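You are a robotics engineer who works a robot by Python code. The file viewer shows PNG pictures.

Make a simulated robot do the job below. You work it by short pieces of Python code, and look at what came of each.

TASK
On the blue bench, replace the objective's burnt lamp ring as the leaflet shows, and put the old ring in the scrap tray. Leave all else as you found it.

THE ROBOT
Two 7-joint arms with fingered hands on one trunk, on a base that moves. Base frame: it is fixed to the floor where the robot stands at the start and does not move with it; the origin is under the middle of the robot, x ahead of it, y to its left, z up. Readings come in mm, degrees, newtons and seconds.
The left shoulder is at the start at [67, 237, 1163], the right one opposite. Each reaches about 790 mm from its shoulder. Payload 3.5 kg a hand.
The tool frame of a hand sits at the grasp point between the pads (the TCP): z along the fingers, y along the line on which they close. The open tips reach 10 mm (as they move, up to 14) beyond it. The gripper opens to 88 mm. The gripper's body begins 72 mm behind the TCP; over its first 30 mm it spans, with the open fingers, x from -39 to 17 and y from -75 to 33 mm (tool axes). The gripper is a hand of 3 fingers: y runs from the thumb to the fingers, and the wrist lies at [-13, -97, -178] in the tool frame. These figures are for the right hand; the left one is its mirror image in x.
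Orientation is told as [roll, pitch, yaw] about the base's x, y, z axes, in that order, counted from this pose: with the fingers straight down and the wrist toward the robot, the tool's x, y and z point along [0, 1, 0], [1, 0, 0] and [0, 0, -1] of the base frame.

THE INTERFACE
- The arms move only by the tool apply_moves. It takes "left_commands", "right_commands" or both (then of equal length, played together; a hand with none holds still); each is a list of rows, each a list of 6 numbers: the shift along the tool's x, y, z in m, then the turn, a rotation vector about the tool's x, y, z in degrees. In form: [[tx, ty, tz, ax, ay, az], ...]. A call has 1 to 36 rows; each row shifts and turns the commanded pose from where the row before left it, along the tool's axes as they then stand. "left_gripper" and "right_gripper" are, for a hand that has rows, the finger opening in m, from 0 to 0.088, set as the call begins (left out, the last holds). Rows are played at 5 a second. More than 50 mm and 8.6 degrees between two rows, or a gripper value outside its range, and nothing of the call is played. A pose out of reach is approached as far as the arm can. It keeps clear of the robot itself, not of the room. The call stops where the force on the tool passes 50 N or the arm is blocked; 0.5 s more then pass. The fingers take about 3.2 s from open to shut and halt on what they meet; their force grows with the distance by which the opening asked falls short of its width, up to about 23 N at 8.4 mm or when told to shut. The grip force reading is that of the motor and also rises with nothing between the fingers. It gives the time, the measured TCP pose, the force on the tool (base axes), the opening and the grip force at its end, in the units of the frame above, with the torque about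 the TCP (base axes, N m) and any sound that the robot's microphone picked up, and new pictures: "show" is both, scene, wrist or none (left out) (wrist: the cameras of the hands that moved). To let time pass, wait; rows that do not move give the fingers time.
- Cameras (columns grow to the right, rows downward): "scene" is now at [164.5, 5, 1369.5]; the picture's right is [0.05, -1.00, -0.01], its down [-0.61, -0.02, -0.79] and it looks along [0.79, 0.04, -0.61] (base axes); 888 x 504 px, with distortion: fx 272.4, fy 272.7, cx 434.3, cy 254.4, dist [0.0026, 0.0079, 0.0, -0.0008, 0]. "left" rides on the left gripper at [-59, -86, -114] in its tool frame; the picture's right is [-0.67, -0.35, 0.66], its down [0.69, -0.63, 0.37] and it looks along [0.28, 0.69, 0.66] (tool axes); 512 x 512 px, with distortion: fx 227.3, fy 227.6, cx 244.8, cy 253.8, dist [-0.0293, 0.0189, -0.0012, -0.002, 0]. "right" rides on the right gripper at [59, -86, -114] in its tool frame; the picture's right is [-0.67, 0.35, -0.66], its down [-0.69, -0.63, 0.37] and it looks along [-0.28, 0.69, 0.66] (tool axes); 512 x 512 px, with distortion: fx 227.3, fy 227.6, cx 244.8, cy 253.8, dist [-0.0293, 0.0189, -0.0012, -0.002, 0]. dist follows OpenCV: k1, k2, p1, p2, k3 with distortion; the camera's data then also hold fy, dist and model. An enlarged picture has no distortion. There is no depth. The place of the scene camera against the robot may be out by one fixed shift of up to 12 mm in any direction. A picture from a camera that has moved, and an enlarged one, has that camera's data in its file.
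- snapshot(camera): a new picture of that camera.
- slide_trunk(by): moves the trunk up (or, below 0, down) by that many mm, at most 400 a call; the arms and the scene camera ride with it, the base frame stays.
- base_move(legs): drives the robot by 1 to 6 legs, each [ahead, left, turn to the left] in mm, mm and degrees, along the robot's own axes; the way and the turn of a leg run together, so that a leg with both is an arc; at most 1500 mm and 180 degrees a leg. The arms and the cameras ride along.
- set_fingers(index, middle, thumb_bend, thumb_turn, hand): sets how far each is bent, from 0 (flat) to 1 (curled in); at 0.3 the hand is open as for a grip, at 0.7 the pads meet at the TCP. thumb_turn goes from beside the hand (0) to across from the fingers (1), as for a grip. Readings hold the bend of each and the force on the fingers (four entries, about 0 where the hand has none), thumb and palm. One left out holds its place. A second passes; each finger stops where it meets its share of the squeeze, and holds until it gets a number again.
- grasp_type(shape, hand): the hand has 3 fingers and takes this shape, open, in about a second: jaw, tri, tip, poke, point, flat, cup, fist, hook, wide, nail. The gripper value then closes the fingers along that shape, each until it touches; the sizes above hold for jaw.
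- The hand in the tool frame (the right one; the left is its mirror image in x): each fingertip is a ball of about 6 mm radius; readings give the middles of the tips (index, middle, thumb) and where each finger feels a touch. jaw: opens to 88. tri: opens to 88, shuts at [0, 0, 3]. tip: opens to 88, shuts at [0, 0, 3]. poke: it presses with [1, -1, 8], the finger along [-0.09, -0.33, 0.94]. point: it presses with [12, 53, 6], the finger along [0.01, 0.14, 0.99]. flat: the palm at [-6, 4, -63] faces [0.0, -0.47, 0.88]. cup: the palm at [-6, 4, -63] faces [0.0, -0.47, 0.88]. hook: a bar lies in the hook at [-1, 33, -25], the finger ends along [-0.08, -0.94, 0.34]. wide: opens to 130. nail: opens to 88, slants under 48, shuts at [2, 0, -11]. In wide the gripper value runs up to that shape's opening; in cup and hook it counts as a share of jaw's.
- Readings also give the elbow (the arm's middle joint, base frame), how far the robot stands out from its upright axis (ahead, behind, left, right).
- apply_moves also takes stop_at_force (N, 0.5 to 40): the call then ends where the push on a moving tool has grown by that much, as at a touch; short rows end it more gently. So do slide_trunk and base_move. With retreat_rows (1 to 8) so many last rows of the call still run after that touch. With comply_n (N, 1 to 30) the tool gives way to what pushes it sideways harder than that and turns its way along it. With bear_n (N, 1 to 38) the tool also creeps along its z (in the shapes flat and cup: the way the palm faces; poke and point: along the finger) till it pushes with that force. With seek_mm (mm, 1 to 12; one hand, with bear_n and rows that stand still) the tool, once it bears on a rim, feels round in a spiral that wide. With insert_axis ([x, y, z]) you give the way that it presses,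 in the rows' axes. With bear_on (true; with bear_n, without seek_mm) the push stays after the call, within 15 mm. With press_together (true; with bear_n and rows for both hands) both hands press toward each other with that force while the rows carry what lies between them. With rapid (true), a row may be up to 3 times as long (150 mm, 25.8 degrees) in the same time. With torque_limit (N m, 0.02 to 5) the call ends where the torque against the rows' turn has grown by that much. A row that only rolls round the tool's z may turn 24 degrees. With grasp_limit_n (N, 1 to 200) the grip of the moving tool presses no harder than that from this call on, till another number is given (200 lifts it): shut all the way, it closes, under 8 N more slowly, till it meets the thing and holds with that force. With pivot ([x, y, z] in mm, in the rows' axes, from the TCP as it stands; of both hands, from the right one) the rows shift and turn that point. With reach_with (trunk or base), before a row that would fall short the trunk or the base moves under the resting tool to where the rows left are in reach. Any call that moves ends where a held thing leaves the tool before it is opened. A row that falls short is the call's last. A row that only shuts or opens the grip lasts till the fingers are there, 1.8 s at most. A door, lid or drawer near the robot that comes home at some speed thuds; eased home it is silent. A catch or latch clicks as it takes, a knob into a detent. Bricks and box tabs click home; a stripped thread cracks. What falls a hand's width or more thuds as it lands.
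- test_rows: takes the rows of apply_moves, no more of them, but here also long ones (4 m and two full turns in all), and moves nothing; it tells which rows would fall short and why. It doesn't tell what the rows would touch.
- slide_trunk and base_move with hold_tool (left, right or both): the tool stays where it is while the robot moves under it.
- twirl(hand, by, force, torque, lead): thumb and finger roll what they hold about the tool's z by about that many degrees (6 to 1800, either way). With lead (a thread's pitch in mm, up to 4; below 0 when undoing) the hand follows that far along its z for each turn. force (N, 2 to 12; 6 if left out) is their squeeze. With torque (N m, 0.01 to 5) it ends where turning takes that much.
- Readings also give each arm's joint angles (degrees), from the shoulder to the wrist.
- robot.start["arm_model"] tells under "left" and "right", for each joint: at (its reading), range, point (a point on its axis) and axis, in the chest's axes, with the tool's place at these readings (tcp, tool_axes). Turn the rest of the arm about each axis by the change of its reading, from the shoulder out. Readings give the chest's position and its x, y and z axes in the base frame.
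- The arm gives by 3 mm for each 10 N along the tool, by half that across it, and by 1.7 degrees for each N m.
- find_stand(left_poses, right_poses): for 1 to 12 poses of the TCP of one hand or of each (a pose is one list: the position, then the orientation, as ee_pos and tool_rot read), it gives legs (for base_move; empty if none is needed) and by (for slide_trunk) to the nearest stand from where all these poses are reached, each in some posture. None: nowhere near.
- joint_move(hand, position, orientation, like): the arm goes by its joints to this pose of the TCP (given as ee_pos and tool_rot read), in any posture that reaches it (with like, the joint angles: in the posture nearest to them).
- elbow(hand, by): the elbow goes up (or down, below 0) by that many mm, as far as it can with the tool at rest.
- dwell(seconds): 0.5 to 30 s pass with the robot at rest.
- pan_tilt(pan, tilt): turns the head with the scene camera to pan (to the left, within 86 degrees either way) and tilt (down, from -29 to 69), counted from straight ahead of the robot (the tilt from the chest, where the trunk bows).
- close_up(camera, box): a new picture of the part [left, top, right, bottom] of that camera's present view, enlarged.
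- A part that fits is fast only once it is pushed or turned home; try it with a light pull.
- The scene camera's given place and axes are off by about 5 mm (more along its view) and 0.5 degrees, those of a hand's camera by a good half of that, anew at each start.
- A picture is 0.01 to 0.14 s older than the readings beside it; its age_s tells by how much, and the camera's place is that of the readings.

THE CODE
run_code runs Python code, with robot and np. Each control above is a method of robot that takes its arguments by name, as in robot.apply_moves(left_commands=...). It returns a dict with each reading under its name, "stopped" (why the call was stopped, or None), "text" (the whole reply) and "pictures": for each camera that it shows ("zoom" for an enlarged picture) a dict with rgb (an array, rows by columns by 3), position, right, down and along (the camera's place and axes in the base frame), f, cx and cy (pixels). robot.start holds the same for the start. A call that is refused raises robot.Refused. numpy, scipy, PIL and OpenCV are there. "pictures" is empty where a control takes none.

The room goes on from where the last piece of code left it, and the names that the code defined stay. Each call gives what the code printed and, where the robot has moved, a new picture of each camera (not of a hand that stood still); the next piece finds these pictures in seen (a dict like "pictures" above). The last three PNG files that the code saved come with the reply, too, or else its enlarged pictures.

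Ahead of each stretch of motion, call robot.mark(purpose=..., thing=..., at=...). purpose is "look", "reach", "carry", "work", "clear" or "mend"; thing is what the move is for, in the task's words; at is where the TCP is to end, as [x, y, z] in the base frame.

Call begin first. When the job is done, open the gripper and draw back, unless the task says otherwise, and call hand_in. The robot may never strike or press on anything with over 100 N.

Request:
begin()

```text
The code runs in /workdir/runs/start0.
clock: 0.0
left_ee_pos: [509.2, 234.8, 1047.8]
left_tool_rot: [-0.1, 0.0, 0.0]
left_force: [-1.2, 0.0, -0.7]
left_wrist_torque: [-0.01, 0.03, 0.0]
left_gripper_width: 87.7
left_grasp_force: 0.1
left_shape: jaw
left_bend: [0.3, 0.3, 0.3, 0.97]
left_finger forces: [0.0, 0.1, 0.0, 0.0, 0.1, 0.1]
left_fingertips: [[-4.9, 49.0, 2.3], [8.9, 50.6, 2.8], [-0.2, -50.4, 1.1]]
left_joint angles: [64.1, 69.7, -36.9, 119.0, 94.8, -105.8, 91.2]
left_elbow: [252.0, 474.6, 1141.6]
right_ee_pos: [422.7, -197.0, 1132.0]
right_tool_rot: [0.0, 0.0, 0.0]
right_force: [-0.2, -0.4, -1.2]
right_wrist_torque: [0.0, -0.01, -0.06]
right_gripper_width: 87.6
right_grasp_force: 0.1
right_shape: jaw
right_bend: [0.3, 0.3, 0.3, 0.97]
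right_finger forces: [0.1, 0.1, 0.1, 0.0, 0.0, 0.0]
right_fingertips: [[5.4, 49.2, 1.9], [-8.6, 50.6, 3.3], [0.9, -50.2, 1.0]]
right_joint angles: [102.6, 84.1, -64.2, 132.8, -128.2, 100.9, -136.6]
right_elbow: [219.1, -476.6, 1276.8]
trunk travel left (down, up): [-235.0, 219.0]
robot x, y, heading: [1.0, 2.1, -0.2]
stands out: [573.0, 230.0, 546.0, 539.0]
chest position: [11.8, 0.7, 1158.4]
chest axes: [[0.9914, 0.0, -0.1307], [0.0, 1.0, -0.0001], [0.1307, 0.0001, 0.9914]]
head pan, tilt: [2.7, 30.1]
at 0 s; pictures: scene, right, left
```

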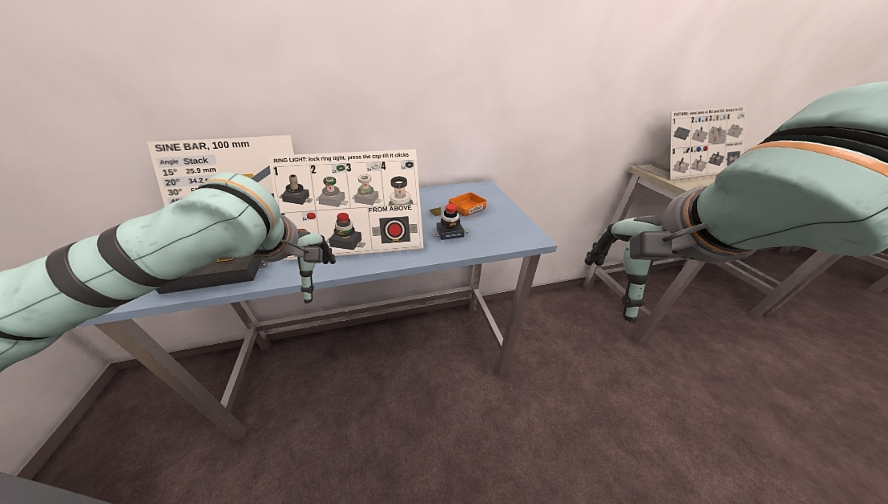

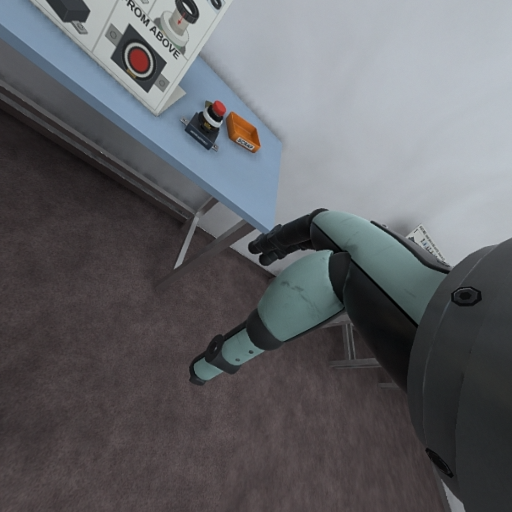

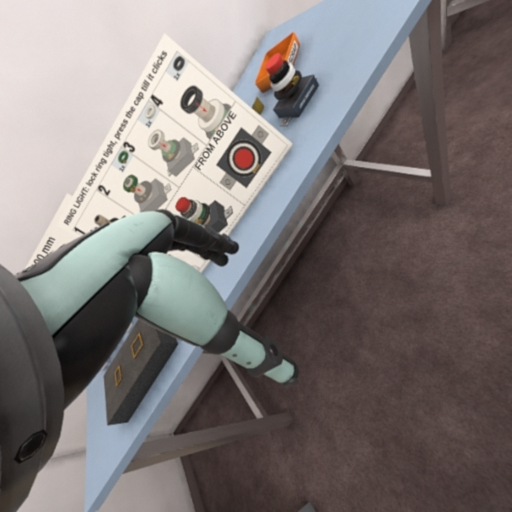

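```python
from PIL import Image
import cv2
def save(p,name,scale=1):
    im=Image.fromarray(np.asarray(p['rgb']).astype(np.uint8))
    if scale!=1: im=im.resize((int(im.width*scale),int(im.height*scale)),Image.LANCZOS)
    im.save(name)
r=robot.close_up(camera='scene',box=[265,140,435,260]); z1=r['pictures']['zoom']; save(z1,'a.png')
print(z1['rgb'].shape,{k:v for k,v in z1.items() if k!='rgb'})
r=robot.close_up(camera='scene',box=[410,175,510,250]); z2=r['pictures']['zoom']; save(z2,'b.png')
r=robot.close_up(camera='left',box=[80,30,320,270]); z3=r['pictures']['zoom']; save(z3,'c.png')
print(robot.start.keys())
print(robot.start['arm_model'])
```

```text
(505, 888, 3) {'position': array([ 164.5,    5. , 1369.5]), 'right': array([ 0.047 , -0.9989, -0.0061]), 'down': array([-0.6095, -0.0238, -0.7925]), 'along': array([ 0.7914,  0.041 , -0.6099]), 'f': 1147.6, 'cx': 797.7, 'cy': 481.0, 'age_s': 0.112}
dict_keys(['stopped', 'text', 'clock', 'left_ee_pos', 'left_tool_rot', 'left_force', 'left_wrist_torque', 'left_gripper_width', 'left_grasp_force', 'left_shape', 'left_bend', 'left_finger forces', 'left_fingertips', 'left_joint angles', 'left_elbow', 'right_ee_pos', 'right_tool_rot', 'right_force', 'right_wrist_torque', 'right_gripper_width', 'right_grasp_force', 'right_shape', 'right_bend', 'right_finger forces', 'right_fingertips', 'right_joint angles', 'right_elbow', 'trunk travel left (down, up)', 'robot x, y, heading', 'stands out', 'chest position', 'chest axes', 'head pan, tilt', 'pictures', 'arm_model'])
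{'left': {'at': [64.14, 69.69, -36.94, 119.04, 94.8, -105.85, 91.19], 'range': [[-66.0, 170.0], [-23.0, 147.0], [-147.0, 147.0], [2.0, 144.0], [-164.0, 164.0], [-164.0, 164.0], [-172.0, 172.0]], 'point': [[36.6, 172.9, 0.9], [54.4, 237.0, 11.7], [103.9, 312.5, 10.1], [241.9, 474.4, 17.4], [304.4, 411.3, 53.7], [384.6, 247.3, 120.4], [423.2, 247.3, 81.2]], 'axis': [[0.0009, -0.9553, -0.2956], [0.4337, -0.266, 0.8609], [-0.5479, -0.8364, 0.0176], [0.3111, -0.2232, -0.9238], [-0.413, 0.8437, -0.3429], [-0.9677, 0.0169, -0.2516], [-0.702, -0.0003, 0.7122]], 'slides': [False, False, False, False, False, False, False], 'tcp': [504.2, 234.6, -43.1], 'tool_axes': [[-0.0009, 1.0, -0.0004], [0.9912, 0.001, 0.1321], [0.1321, -0.0003, -0.9912]]}, 'right': {'at': [102.59, 84.1, -64.2, 132.76, -128.15, 100.95, -136.6], 'range': [[-66.0, 170.0], [-23.0, 147.0], [-147.0, 147.0], [2.0, 144.0], [-164.0, 164.0], [-164.0, 164.0], [-172.0, 172.0]], 'point': [[36.6, -173.1, 0.9], [55.9, -233.3, 24.1], [90.4, -310.4, 56.1], [191.4, -475.5, 144.6], [237.6, -395.8, 171.4], [288.8, -209.5, 192.6], [327.4, -209.4, 153.4]], 'axis': [[-0.0008, -0.9554, 0.2954], [0.2207, -0.2883, -0.9318], [0.3817, -0.8536, 0.3545], [-0.5894, 0.0707, 0.8048], [0.2636, 0.9585, 0.1088], [-0.0729, 0.6297, -0.7734], [0.7016, 0.0004, -0.7125]], 'slides': [False, False, False, False, False, False, False], 'tcp': [408.3, -196.7, 29.0], 'tool_axes': [[0.0001, 1.0, 0.0006], [0.9913, -0.0002, 0.1315], [0.1315, 0.0006, -0.9913]]}}
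at 0 s; pictures: a.png, b.png, c.png
```

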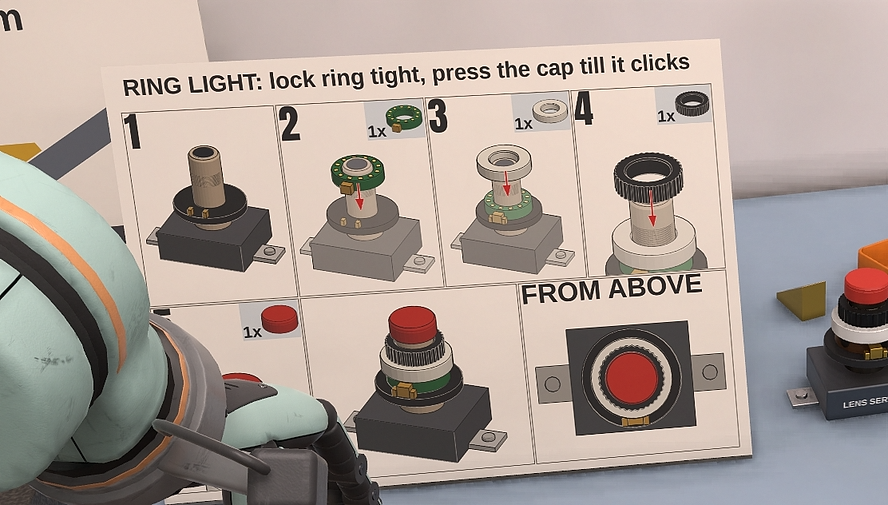

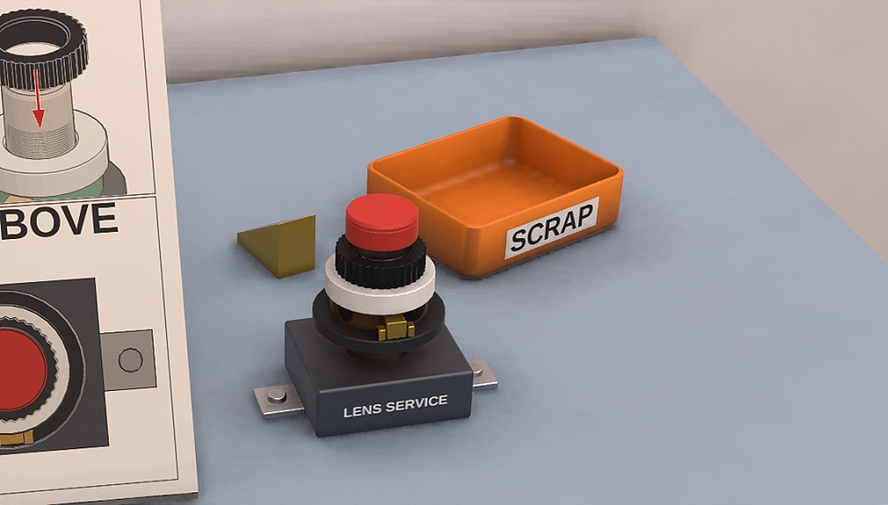

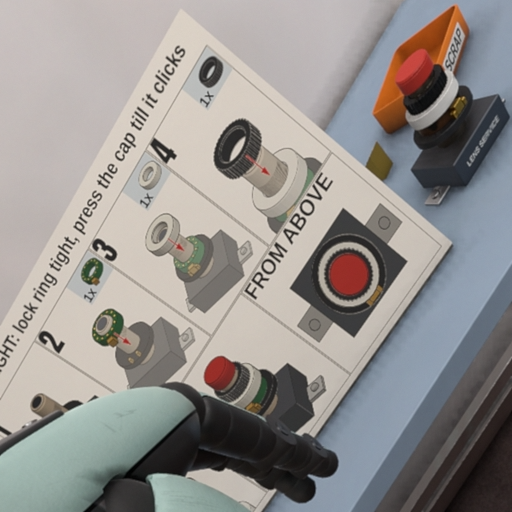

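```python
r=robot.close_up(camera='scene',box=[120,120,330,330]); save(r['pictures']['zoom'],'a.png')
r=robot.close_up(camera='scene',box=[610,90,800,210]); save(r['pictures']['zoom'],'b.png')
r=robot.close_up(camera='right',box=[150,60,290,200]); z4=r['pictures']['zoom'];save(z4,'c.png',1.5)
```

```text
at 0 s; pictures: a.png, b.png, c.png
```

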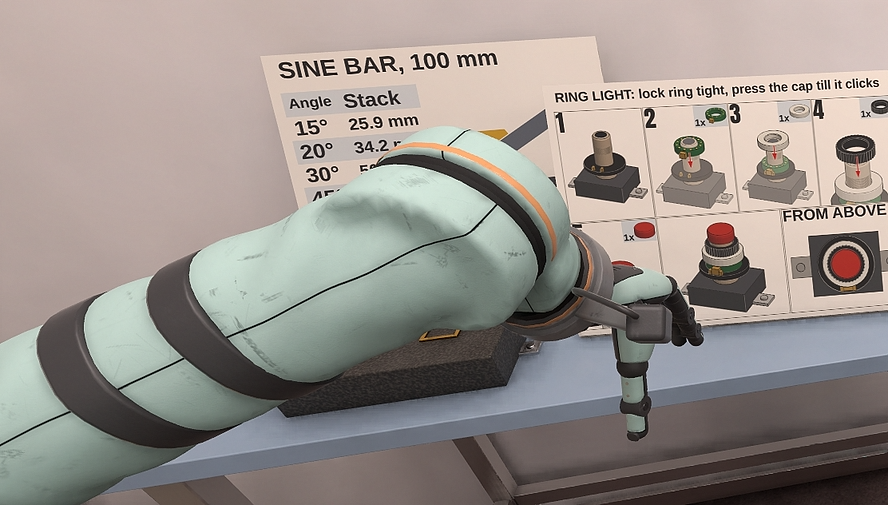

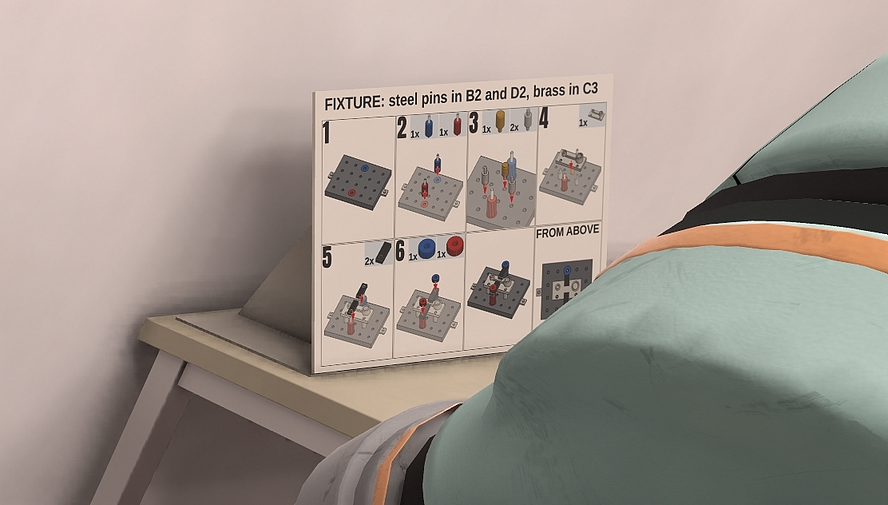

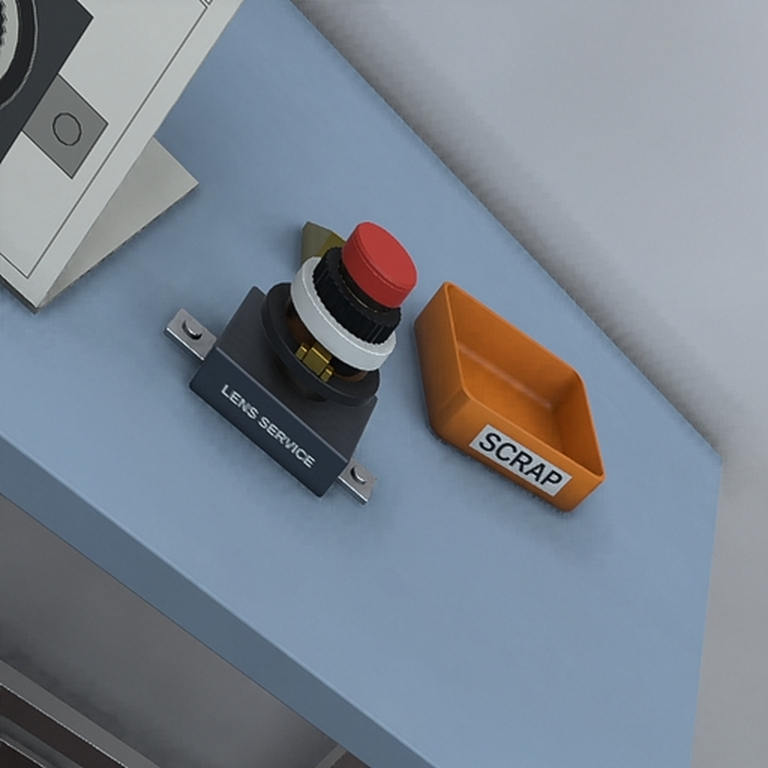

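```python
def ray(p,u,v):
    if 'dist' in p and p['dist'] is not None:
        K=np.array([[p['f'],0,p['cx']],[0,p.get('fy',p['f']),p['cy']],[0,0,1]])
        xy=cv2.undistortPoints(np.array([[[u,v]]],float),K,np.array(p['dist'],float)).ravel()
        x,y=xy
    else:
        x=(u-p['cx'])/p['f']; y=(v-p['cy'])/p['f']
    d=x*np.array(p['right'])+y*np.array(p['down'])+np.array(p['along'])
    return np.array(p['position'],float),d/np.linalg.norm(d)
def tri(*obs):
    A=np.zeros((3,3));b=np.zeros(3);rs=[]
    for p,u,v in obs:
        o,d=ray(p,u,v);M=np.eye(3)-np.outer(d,d);A+=M;b+=M@o;rs.append((o,M))
    X=np.linalg.solve(A,b)
    return X.round(1),[round(float(np.linalg.norm(M@(X-o))),1) for o,M in rs]
def onz(p,u,v,z):
    o,d=ray(p,u,v);return (o+d*(z-o[2])/d[2]).round(1)
def proj(p,X):
    X=np.atleast_2d(np.array(X,float))-np.array(p['position'])
    c=np.stack([X@np.array(p['right']),X@np.array(p['down']),X@np.array(p['along'])],1)
    if 'dist' in p and p['dist'] is not None:
        K=np.array([[p['f'],0,p['cx']],[0,p.get('fy',p['f']),p['cy']],[0,0,1]])
        return cv2.projectPoints(c,np.zeros(3),np.zeros(3),K,np.array(p['dist'],float))[0].reshape(-1,2)
    return np.stack([p['cx']+p['f']*c[:,0]/c[:,2],p['cy']+p['f']*c[:,1]/c[:,2]],1)
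print({k:v for k,v in robot.start['pictures']['scene'].items() if k!='rgb'})
print('cap',tri((z2,382,209),(z4,385/1.5,254/1.5),(z3,413,65)))
print('block fl bottom',tri((z2,319,436),(z4,190/1.5,386/1.5)))
print('block fr bottom',tri((z2,471,416),(z4,321/1.5,497/1.5)))
print('left screw',tri((z2,276,394),(z4,192/1.5,326/1.5)))
print('right screw',tri((z2,476,370),(z4,360/1.5,472/1.5)))
print('table far right',tri((z2,657,38),(z4,722/1.5,459/1.5)))
S0=robot.start['pictures']['scene'];R0=robot.start['pictures']['right'];L0=robot.start['pictures']['left']
print('table near right',tri((S0,556,246),(R0,274,229)))
```

```text
{'position': array([ 164.5,    5. , 1369.5]), 'right': array([ 0.047 , -0.9989, -0.0061]), 'down': array([-0.6095, -0.0238, -0.7925]), 'along': array([ 0.7914,  0.041 , -0.6099]), 'f': 272.4, 'cx': 434.3, 'cy': 254.4, 'fy': 272.7, 'dist': array([ 0.0026,  0.0079,  0.    , -0.0008,  0.    ]), 'model': 'radial', 'age_s': 0.112}
cap (array([961.8,  -3.8, 958.4]), [5.9, 2.7, 6.7])
block fl bottom (array([897.6,  19.2, 866.4]), [0.9, 0.9])
block fr bottom (array([917.4, -54.9, 867.2]), [1.4, 1.4])
left screw (array([925.5,  41.2, 871.7]), [0.8, 0.8])
right screw (array([943.3, -57.9, 877.8]), [1.8, 1.8])
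table far right (array([1371.2, -199.2,  875.9]), [2.2, 2.2])
table near right (array([ 825.3, -317.2,  910.9]), [7.8, 7.8])
at 0 s; pictures: none, as the robot has not moved
```

```python
for n,(u,v) in dict(near_r=(556,246),near_mid=(330,281),near_l=(80,321),far_r=(494,178),leaf_r=(423,248),leaf_l=(285,260),tray_a=(464,215),tray_b=(486,207),wedge=(436,215),legR=(501,374),legL=(241,437),gran_a=(157,292),gran_b=(252,281)).items():
    print(n,onz(S0,u,v,866), onz(S0,u,v,0) if 'leg' in n else '')
print('leaf top right',tri((z1,721,39),(z3,183,10)))
print('leaf bot right',tri((z1,752,456),(z3,453,245)))
r=robot.close_up(camera='left',box=[60,260,260,460]); save(r['pictures']['zoom'],'a.png',1.5)
r=robot.close_up(camera='right',box=[0,0,200,150]); save(r['pictures']['zoom'],'b.png',1.5)
r=robot.close_up(camera='scene',box=[270,155,360,210]); save(r['pictures']['zoom'],'c.png',1)
```

```text
near_r [ 876.  -341.4  866. ] 
near_mid [689.5 314.2 866. ] 
near_l [538.5 831.8 866. ] 
far_r [1422.4 -216.6  866. ] 
leaf_r [849.2  75.7 866. ] 
leaf_l [773.4 479.1 866. ] 
tray_a [1062.4  -60.5  866. ] 
tray_b [1128.6 -148.7  866. ] 
wedge [1058.6   43.8  866. ] 
legR [ 445.9 -107.4  866. ] [ 929.9 -300.7    0. ]
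legL [322.3 328.3 866. ] [593.8 884.3   0. ]
gran_a [632.3 741.6 866. ] 
gran_b [681.3 524.3 866. ] 
leaf top right (array([1016.7,  108.8, 1122.1]), [8.8, 8.8])
leaf bot right (array([893.3,  79.3, 837.6]), [4.8, 4.8])
at 0 s; pictures: a.png, b.png, c.png
```

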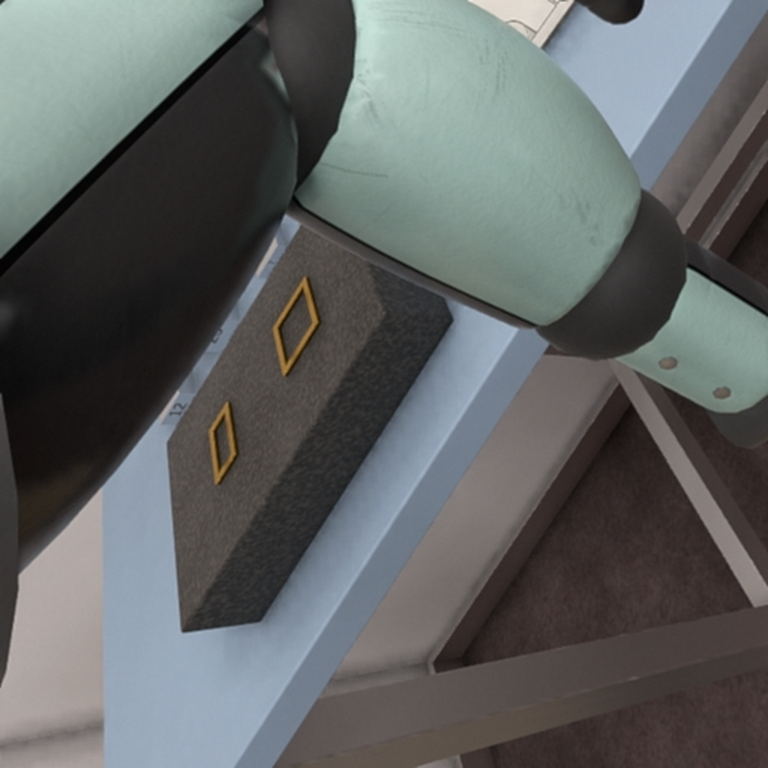

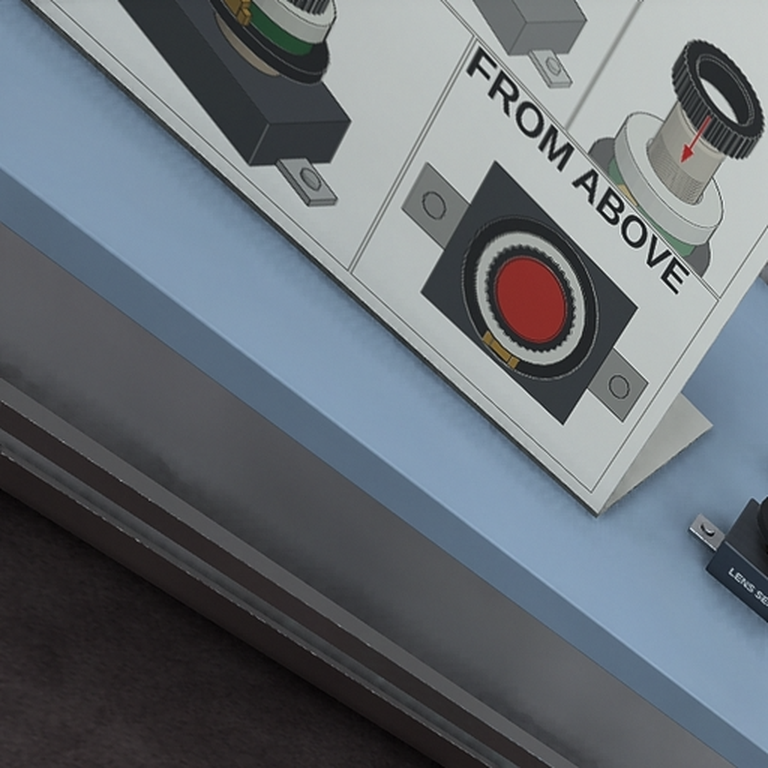

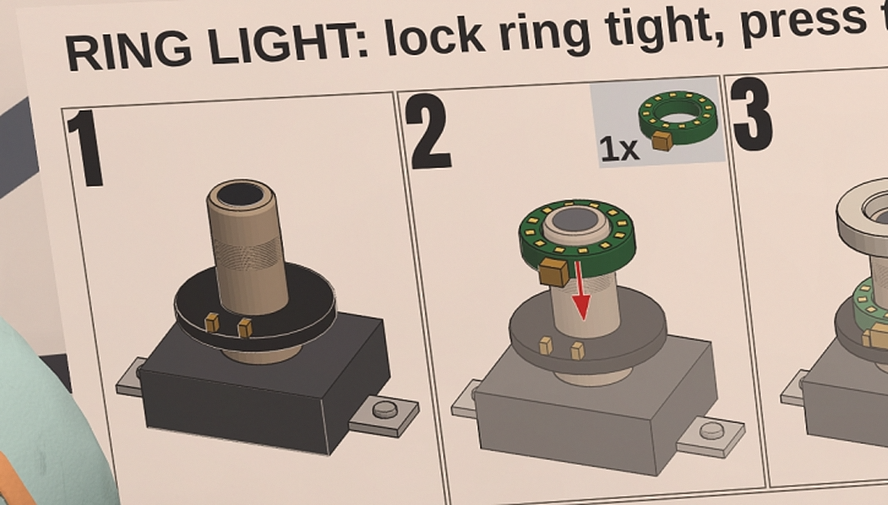

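```python
TH=np.radians(15.9); N=np.array([np.cos(TH),np.sin(TH),0]); T=np.array([-np.sin(TH),np.cos(TH),0])
def nt(P): P=np.array(P,float); return np.array([P@N,P@T,P[2]]).round(1)
def xyz(n,t,z): return n*N+t*T+np.array([0,0,z])
robot.mark(purpose='reach',thing='objective on the blue bench',at=list(xyz(622,-527,1132)))
r=robot.base_move(legs=[[243,-300,16]])
print(r['text'])
```

```text
clock: 2.3
left_ee_pos: [705.4, 110.3, 1047.7]
left_tool_rot: [0.2, 0.2, 17.4]
left_force: [0.8, -0.3, 0.1]
left_wrist_torque: [0.02, 0.03, 0.01]
left_gripper_width: 87.7
left_grasp_force: 0.0
left_shape: jaw
left_bend: [0.3, 0.3, 0.3, 0.97]
left_finger forces: [0.0, 0.0, 0.0, 0.1, 0.0, 0.1]
left_fingertips: [[-4.9, 49.0, 2.3], [8.9, 50.6, 2.8], [-0.2, -50.4, 1.1]]
left_joint angles: [64.0, 70.1, -36.7, 119.4, 95.0, -105.8, 91.2]
left_elbow: [387.1, 265.3, 1147.0]
right_ee_pos: [752.7, -325.4, 1130.8]
right_tool_rot: [0.2, 0.3, 17.3]
right_force: [-0.7, 0.0, 0.5]
right_wrist_torque: [0.01, 0.0, 0.03]
right_gripper_width: 87.9
right_grasp_force: 0.1
right_shape: jaw
right_bend: [0.3, 0.3, 0.3, 0.97]
right_finger forces: [0.1, 0.1, 0.0, 0.0, 0.1, 0.1]
right_fingertips: [[5.4, 49.2, 1.9], [-8.6, 50.6, 3.3], [0.9, -50.2, 1.0]]
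right_joint angles: [102.9, 84.0, -64.1, 133.0, -128.1, 101.3, -136.4]
right_elbow: [640.1, -647.7, 1279.0]
trunk travel left (down, up): [-235.0, 219.0]
robot x, y, heading: [288.6, -261.2, 17.4]
stands out: [575.0, 260.0, 543.0, 543.0]
chest position: [302.9, -261.5, 1158.6]
chest axes: [[0.9457, 0.2961, -0.1341], [-0.2984, 0.9544, 0.0034], [0.129, 0.0369, 0.991]]
head pan, tilt: [2.7, 30.1]
at 2 s; pictures: scene, right, left
```

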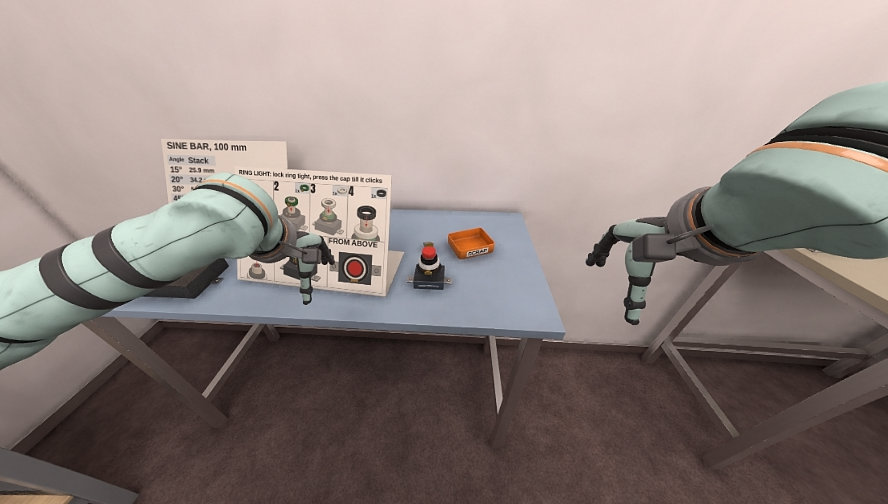

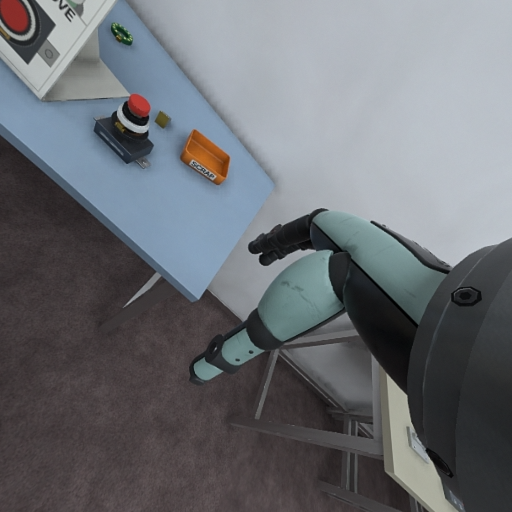

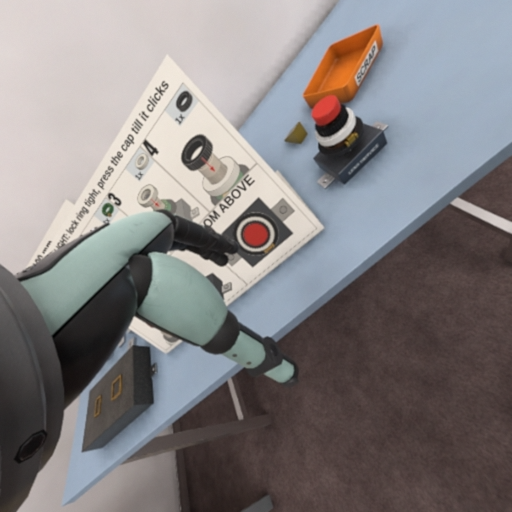

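```python
S1,R1,L1=seen['scene'],seen['right'],seen['left']
def cu(cam,box,name=None,scale=1):
    p=robot.close_up(camera=cam,box=[int(b) for b in box])['pictures']['zoom']
    if name: save(p,name,scale)
    return p
a1=cu('right',[20,0,190,170],'a.png',2)
a2=cu('left',[295,85,400,190],'b.png',2)
a3=cu('scene',[370,220,500,300],'c.png')
```

```text
at 2 s; pictures: a.png, b.png, c.png
```

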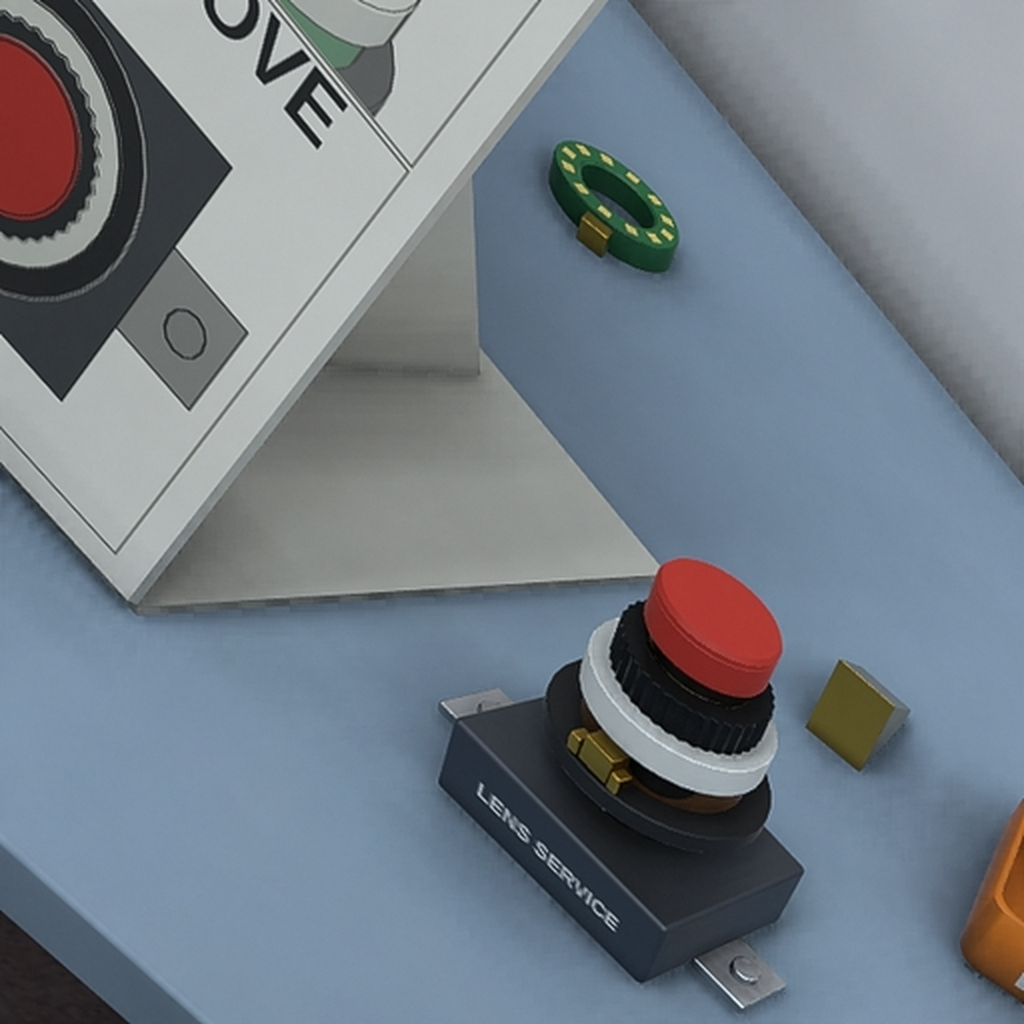

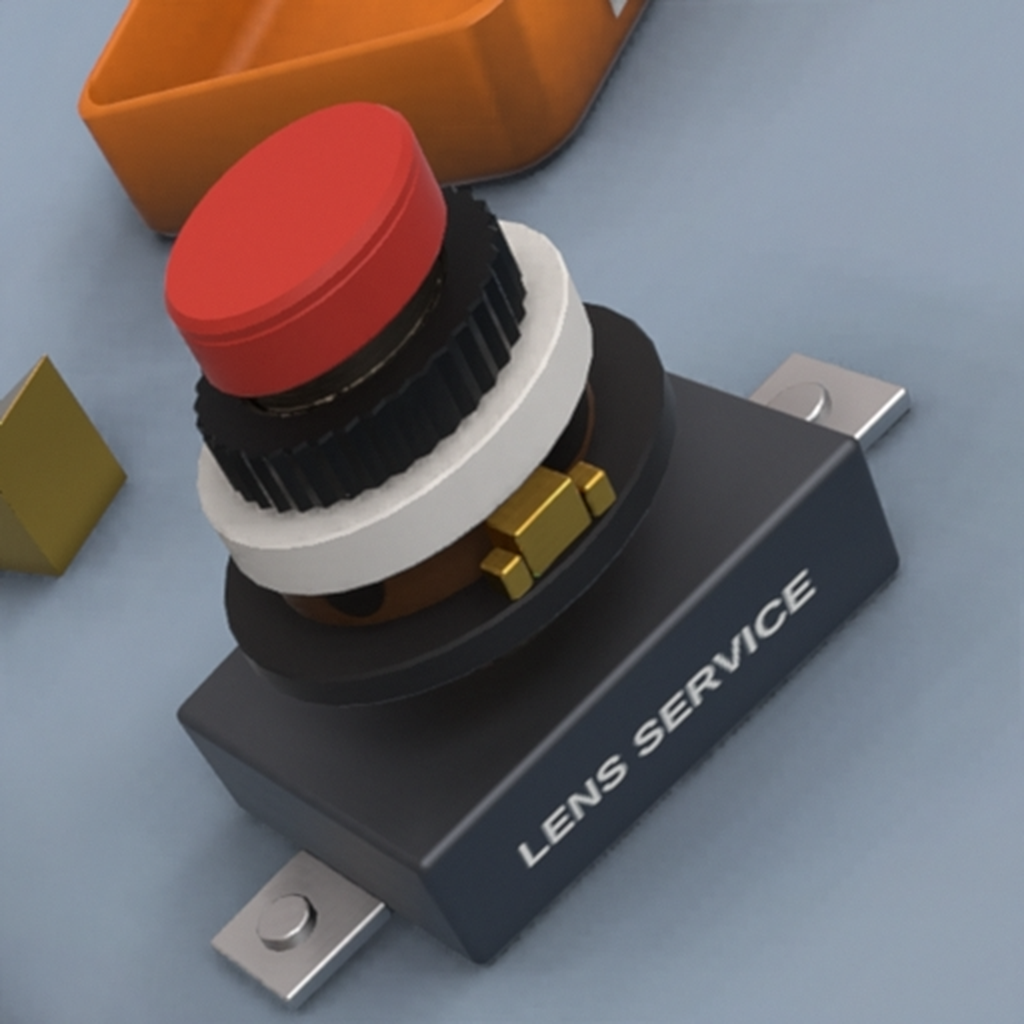

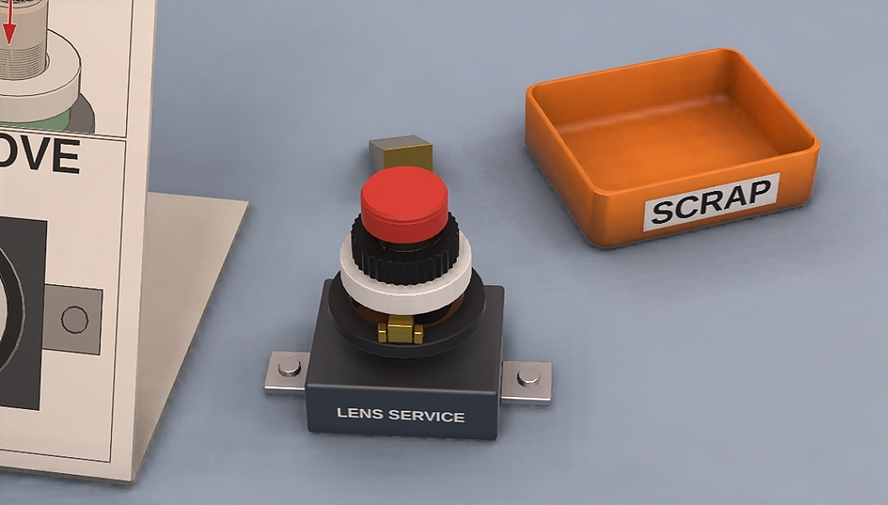

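```python
def o(p,u,v,s=1): return (p,(u+.5)/s-.5,(v+.5)/s-.5)
pts={
'cap top':[o(a1,718,612,2),o(a2,290,213,2),o(a3,404,191)],
'blk fl bot':[o(a1,439,781,2),o(a2,483,965,2),o(a3,308,432)],
'blk fr bot':[o(a1,645,982,2),o(a2,901,566,2),o(a3,497,440)],
'blk fl top':[o(a1,457,718,2),o(a2,425,867,2),o(a3,307,385)],
'blk fr top':[o(a1,668,930,2),o(a2,858,440,2),o(a3,501,393)],
'blk br top':[o(a1,804,871,2),o(a3,504,286)],
'blk bl top':[o(a2,177,714,2),o(a3,325,279)],
'lscrew':[o(a2,283,917,2),o(a3,289,364)],
'rscrew':[o(a1,746,967,2),o(a3,529,373)],
'tab':[o(a1,597,759,2),o(a2,553,529,2),o(a3,400,334)],
'leaf foot':[o(a1,135,607,2),o(a3,133,483)],
}
for k,v in pts.items():
    X,e=tri(*v);print(k,X,nt(X),e)
    if len(v)==3: X,e=tri(*v[:2]);print('    hands only',nt(X),e)
for z in (862,866,870):
    print('ring',z,nt(onz(*o(a1,617,194,2),z+10)),'tab',nt(onz(*o(a1,590,246,2),z)),'strut end',nt(onz(*o(a1,480,375,2),z+2)),'foot corner',nt(onz(a3,249,201,z+2)))
for k,v in {'leaf top r':[(S1,391,175),(L1,168,55)],'leaf bot r':[(S1,386,296),(L1,324,229),(R1,42,99)],'bench nr':[(S1,566,333),(R1,199,298)],'bench fr':[(S1,523,212),(R1,274,184)]}.items():
    X,e=tri(*v);print(k,X,nt(X),e)
print('leaf bot l',nt(onz(S1,236,280,866)))
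for k,(u,v) in dict(a=(526,88),b=(728,47),c=(822,143),d=(597,196)).items(): print('tray',k,nt(onz(a3,u,v,896)))
for k,(u,v) in dict(a=(807,729),b=(861,770),c=(909,714)).items(): print('wedge',k,nt(onz(*o(a1,u,v,2),866)))
for k,(u,v) in dict(legfr=(493,447),legbr=(499,412),b1=(646,360),b2=(708,465)).items(): print(k,nt(onz(S1,u,v,0)))
```

```text
cap top [957.8  -2.  959.3] [ 920.6 -264.3  959.3] [3.5, 5.8, 5.6]
    hands only [ 920.9 -261.5  960.7] [3.8, 3.8]
blk fl bot [916.8  27.9 853.5] [ 889.4 -224.3  853.5] [3.0, 4.4, 5.3]
    hands only [ 889.5 -222.   855.4] [2.6, 2.6]
blk fr bot [939.7 -49.2 853.7] [ 890.3 -304.8  853.7] [2.9, 4.2, 5.3]
    hands only [ 890.2 -302.4  856.3] [2.3, 2.3]
blk fl top [916.4  27.  881. ] [ 888.7 -225.1  881. ] [3.2, 4.6, 5.6]
    hands only [ 888.9 -222.4  882.6] [2.7, 2.7]
blk fr top [939.2 -49.7 881. ] [ 889.7 -305.1  881. ] [3.6, 4.7, 5.9]
    hands only [ 889.5 -302.1  883.3] [2.7, 2.7]
blk br top [985.6 -40.7 896.2] [ 936.7 -309.2  896.2] [0.9, 0.9]
blk bl top [1003.2   51.4  864.7] [ 978.9 -225.4  864.7] [3.9, 3.9]
lscrew [967.4  54.8 840.3] [ 945.4 -212.3  840.3] [2.9, 2.9]
rscrew [957.2 -61.3 877.2] [ 903.8 -321.2  877.2] [1.1, 1.1]
tab [930.8  -9.8 908.6] [ 892.5 -264.4  908.6] [3.1, 5.0, 5.5]
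    hands only [ 892.7 -261.9  910.5] [3.1, 3.1]
leaf foot [852.9  70.5 868.5] [ 839.6 -165.9  868.5] [1.2, 1.2]
ring 862 [1166.8  -27.9  872. ] tab [1141.6  -41.2  862. ] strut end [1028.8  -96.9  864. ] foot corner [1030.2 -181.7  864. ]
ring 866 [1160.2  -32.6  876. ] tab [1135.3  -45.6  866. ] strut end [1023.8 -100.7  868. ] foot corner [1025.  -182.8  868. ]
ring 870 [1153.5  -37.2  880. ] tab [1129.1  -50.   870. ] strut end [1018.6 -104.6  872. ] foot corner [1019.8 -183.9  872. ]
leaf top r [1009.7  111.8 1123.3] [1001.7 -169.1 1123.3] [7.1, 7.1]
leaf bot r [864.4  85.1 854.5] [ 854.6 -155.   854.5] [6.8, 4.0, 3.1]
bench nr [ 901.8 -352.8  854.4] [ 770.6 -586.4  854.4] [3.7, 3.7]
bench fr [1303.3 -209.9  920.1] [1195.9 -558.9  920.1] [1.7, 1.7]
leaf bot l [875.8 252.  866. ]
tray a [1088.8 -313.7  896. ]
tray b [1132.9 -415.9  896. ]
tray c [1049.9 -455.1  896. ]
tray d [1001.7 -348.9  896. ]
wedge a [1029.9 -248.2  866. ]
wedge b [1038.1 -269.2  866. ]
wedge c [1088.2 -255.   866. ]
legfr [ 809.7 -534.2    0. ]
legbr [ 951.9 -575.9    0. ]
b1 [ 1274.3 -1397.2     0. ]
b2 [  818.8 -1389.8     0. ]
at 2 s; pictures: none, as the robot has not moved
```

```python
from scipy.spatial.transform import Rotation as Rot
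from scipy.optimize import least_squares
R_REF=np.array([[0,1,0],[1,0,0],[0,0,-1.]]).T
def rpy2R(rpy): return Rot.from_euler('xyz',rpy,degrees=True).as_matrix()@R_REF
def R2rpy(R): return Rot.from_matrix(R@R_REF.T).as_euler('xyz',degrees=True)
AM=robot.start['arm_model']
def rod(a,t):
    K=np.array([[0,-a[2],a[1]],[a[2],0,-a[0]],[-a[1],a[0],0]]);return np.eye(3)+np.sin(t)*K+(1-np.cos(t))*K@K
def fk(hand,q):
    m=AM[hand];R=np.eye(3);p=np.zeros(3);P=[]
    for i in range(7):
        a=np.array(m['axis'][i]);a=a/np.linalg.norm(a);c=np.array(m['point'][i])
        P.append(R@c+p)
        Ri=rod(a,np.radians(q[i]-m['at'][i]))
        p=p+R@(c-Ri@c);R=R@Ri
    return R@np.array(m['tcp'])+p,R@np.array(m['tool_axes']).T,np.array(P)
st=robot.snapshot(camera='scene')
print(st.keys())
last=r
print(last.keys())
```

```text
dict_keys(['stopped', 'text', 'taken', 'pictures'])
dict_keys(['stopped', 'text', 'clock', 'left_ee_pos', 'left_tool_rot', 'left_force', 'left_wrist_torque', 'left_gripper_width', 'left_grasp_force', 'left_shape', 'left_bend', 'left_finger forces', 'left_fingertips', 'left_joint angles', 'left_elbow', 'right_ee_pos', 'right_tool_rot', 'right_force', 'right_wrist_torque', 'right_gripper_width', 'right_grasp_force', 'right_shape', 'right_bend', 'right_finger forces', 'right_fingertips', 'right_joint angles', 'right_elbow', 'trunk travel left (down, up)', 'robot x, y, heading', 'stands out', 'chest position', 'chest axes', 'head pan, tilt', 'pictures'])
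at 2 s; pictures: none, as the robot has not moved
```

```python
def chest_of(r): return np.array(r['chest position']),np.array(r['chest axes']).T
C,CR=chest_of(last)
p,R,P=fk('right',last['right_joint angles']);print(C+CR@p,last['right_ee_pos'],R2rpy(CR@R),(C+(CR@P.T).T).round())
def chest_at(n,t,phi,dz=0):
    CR=Rot.from_euler('yz',[7.6,phi+15.9],degrees=True).as_matrix()
    h=np.radians(phi+15.9)
    return xyz(n,t,1158.5+dz)+12*np.array([np.cos(h),np.sin(h),0]),CR
def ik(hand,pos,R,ch,q0,w=0.02,el=None):
    C,CR=ch;pt=CR.T@(pos-C);Rt=CR.T@R
    lo,hi=np.array(AM[hand]['range']).T;q0=np.clip(np.array(q0,float),lo+1.1,hi-1.1)
    def f(q):
        p,Rr,P=fk(hand,q)
        e=[p-pt,200*Rot.from_matrix(Rr@Rt.T).as_rotvec(),w*(q-q0)]
        if el is not None: e.append([0.02*((C+CR@P[3])[2]-el)])
        return np.concatenate(e)
    s=least_squares(f,q0,bounds=(lo+1,hi-1),max_nfev=60)
    p,Rr,P=fk(hand,s.x)
    return s.x,np.linalg.norm(s.fun[:6]),C+(CR@P.T).T
def Ryaw(psi): return rpy2R([0,0,psi+15.9])
# leaflet sample points
LP=np.array([xyz(840+160*s,t,866+257*s) for s in np.linspace(0,1,16) for t in np.linspace(-178,255,25)])
def segd(a,b,Q):
    d=b-a;s=np.clip((Q-a)@d/(d@d),0,1);return np.linalg.norm(Q-a-np.outer(s,d),axis=1).min()
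q0=last['right_joint angles']
for stn in [(480,-280,0,0),(480,-250,15,0),(520,-280,25,0),(540,-280,35,0),(560,-300,35,0),(560,-330,45,0),(580,-280,25,0),(600,-300,35,0)]:
    ch=chest_at(*stn);print(stn)
    for nm,pos,psi in [('obj60',xyz(920,-264,950),60),('obj90',xyz(920,-264,950),90),('ring75',xyz(1160,-33,875),75),('ring90',xyz(1160,-33,875),90),('ring110',xyz(1160,-33,875),110)]:
        q,e,P=ik('right',pos,Ryaw(psi),ch,q0)
        print('  ',nm,q.round(),round(e,1),'elbow',nt(P[3]).round(),'wrist',nt(P[5]).round(),'clr',round(segd(P[3],P[5],LP)))
```

```text
[ 749.44839359 -326.50073575 1133.14759601] [752.7, -325.4, 1130.8] [ 0.22777813  0.08314791 17.35523674] [[ 389. -416. 1154.]
 [ 428. -467. 1174.]
 [ 488. -529. 1201.]
 [ 645. -653. 1275.]
 [ 667. -562. 1296.]
 [ 661. -368. 1311.]
 [ 693. -358. 1267.]]
(480, -280, 0, 0)
   obj60 [  84.   46.  -74.  113. -130.   62. -166.] 0.0 elbow [ 827. -636. 1149.] wrist [ 882. -354. 1128.] clr 204
   obj90 [ 125.   40. -125.  113.  -90.    4. -171.] 36.8 elbow [ 815. -556. 1319.] wrist [ 886. -364. 1118.] clr 208
   ring75 [ 100.   -4. -112.   35.  -90.   14. -171.] 121.1 elbow [ 816. -373. 1134.] wrist [ 994. -175. 1028.] clr 29
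   ring90 [ 103.   -3. -119.   42.  -90.    6. -171.] 144.8 elbow [ 820. -379. 1148.] wrist [ 989. -184. 1020.] clr 36
   ring110 [ 100.  -12. -144.   11. -145.  -51.  -81.] 134.8 elbow [ 801. -355. 1114.] wrist [1039. -204. 1058.] clr 59
(480, -250, 15, 0)
   obj60 [  77.   73.  -73.  131. -133.   59. -156.] 0.0 elbow [ 854. -636. 1176.] wrist [ 882. -354. 1128.] clr 204
   obj90 [ 133.   56. -146.  119. -156.  -13.  -99.] 0.1 elbow [ 848. -520. 1352.] wrist [ 933. -361. 1128.] clr 193
   ring75 [  98.   19. -113.   52.  -90.   17. -171.] 78.2 elbow [ 893. -355. 1162.] wrist [1046. -148. 1034.] clr 42
   ring90 [ 102.   20. -121.   58.  -90.    6. -171.] 105.6 elbow [ 894. -357. 1178.] wrist [1037. -160. 1027.] clr 45
   ring110 [  95.    5. -137.   11. -151.  -64.  -75.] 76.2 elbow [ 865. -308. 1114.] wrist [1109. -166. 1059.] clr 56
(520, -280, 25, 0)
   obj60 [  38.   61.  -29.  143. -156.   97. -171.] 2.0 elbow [ 908. -625. 1038.] wrist [ 885. -353. 1128.] clr 202
   obj90 [ 117.   80. -124.  136. -106.   22. -171.] 0.2 elbow [ 927. -599. 1289.] wrist [ 932. -361. 1128.] clr 193
   ring75 [  98.   31. -111.   62.  -90.   20. -171.] 45.8 elbow [ 970. -366. 1177.] wrist [1089. -141. 1043.] clr 71
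   ring90 [ 102.   31. -120.   68.  -90.   10. -171.] 75.1 elbow [ 969. -366. 1195.] wrist [1078. -153. 1035.] clr 71
   ring110 [  92.   12. -133.   11. -152.  -71.  -68.] 32.8 elbow [ 930. -298. 1112.] wrist [1165. -143. 1056.] clr 70
(540, -280, 35, 0)
   obj60 [  24.   69.  -15.  143. -143.   93. -171.] 42.3 elbow [ 953. -614. 1053.] wrist [ 939. -337. 1130.] clr 169
   obj90 [ 131.   93. -146.  143. -112.   21. -167.] 12.8 elbow [ 960. -587. 1297.] wrist [ 950. -356. 1126.] clr 184
   ring75 [  97.   47. -112.   74.  -90.   21. -171.] 22.0 elbow [1026. -363. 1195.] wrist [1119. -134. 1048.] clr 96
   ring90 [ 102.   46. -121.   79.  -90.   10. -171.] 52.3 elbow [1023. -358. 1215.] wrist [1106. -145. 1042.] clr 90
   ring110 [  95.   31. -125.   34. -163.  -65.  -69.] 0.1 elbow [1002. -296. 1155.] wrist [1205. -120. 1053.] clr 91
(560, -300, 35, 0)
   obj60 [  32.   61.  -22.  143. -153.  105. -171.] 48.6 elbow [ 990. -588. 1030.] wrist [ 942. -324. 1132.] clr 155
   obj90 [ 132.   82. -146.  143. -126.   17. -144.] 20.4 elbow [ 995. -561. 1318.] wrist [ 959. -350. 1126.] clr 176
   ring75 [  97.   44. -110.   73.  -90.   23. -171.] 16.1 elbow [1043. -369. 1192.] wrist [1127. -134. 1050.] clr 107
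   ring90 [ 101.   44. -119.   78.  -90.   12. -171.] 46.8 elbow [1040. -366. 1211.] wrist [1114. -145. 1043.] clr 101
   ring110 [  97.   30. -127.   38. -163.  -60.  -69.] 0.1 elbow [1018. -307. 1165.] wrist [1205. -120. 1053.] clr 104
(560, -330, 45, 0)
   obj60 [  24.   62.  -12.  143. -153.  110. -171.] 63.3 elbow [1019. -570. 1025.] wrist [ 959. -311. 1133.] clr 139
   obj90 [ 130.   95. -146.  143. -113.   24. -161.] 36.7 elbow [1025. -570. 1290.] wrist [ 980. -340. 1124.] clr 164
   ring75 [  94.   55. -110.   77.  -91.   24. -171.] 6.3 elbow [1068. -370. 1195.] wrist [1139. -132. 1052.] clr 122
   ring90 [ 100.   55. -120.   82.  -90.   13. -171.] 37.4 elbow [1064. -365. 1216.] wrist [1126. -142. 1045.] clr 114
   ring110 [  99.   43. -131.   52. -162.  -50.  -73.] 0.1 elbow [1047. -313. 1195.] wrist [1205. -120. 1053.] clr 124
(580, -280, 25, 0)
   obj60 [  43.   55.  -34.  143. -156.  107. -171.] 40.0 elbow [ 983. -589. 1026.] wrist [ 930. -327. 1132.] clr 162
   obj90 [ 135.   66. -146.  143. -163.   12. -100.] 11.1 elbow [ 980. -534. 1350.] wrist [ 947. -355. 1128.] clr 183
   ring75 [  99.   32. -110.   70.  -90.   23. -171.] 21.1 elbow [1031. -370. 1188.] wrist [1121. -136. 1048.] clr 101
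   ring90 [ 103.   33. -118.   75.  -90.   12. -171.] 51.5 elbow [1029. -369. 1206.] wrist [1108. -148. 1042.] clr 96
   ring110 [  95.   14. -124.   22. -163.  -69.  -64.] 0.3 elbow [ 994. -299. 1133.] wrist [1205. -120. 1053.] clr 89
(600, -300, 35, 0)
   obj60 [  40.   54.  -29.  143. -159.  118. -171.] 71.7 elbow [1043. -544. 1017.] wrist [ 961. -294. 1135.] clr 123
   obj90 [ 132.   75. -146.  143. -127.   12. -135.] 44.9 elbow [1041. -522. 1332.] wrist [ 989. -332. 1124.] clr 154
   ring75 [  95.   45. -105.   78.  -95.   28. -171.] 0.6 elbow [1085. -377. 1187.] wrist [1146. -130. 1053.] clr 133
   ring90 [ 102.   44. -118.   83.  -90.   14. -171.] 31.7 elbow [1079. -367. 1216.] wrist [1133. -141. 1047.] clr 123
   ring110 [ 104.   33. -132.   57. -161.  -46.  -75.] 0.1 elbow [1060. -316. 1206.] wrist [1205. -120. 1053.] clr 134
at 2 s; pictures: none, as the robot has not moved
```

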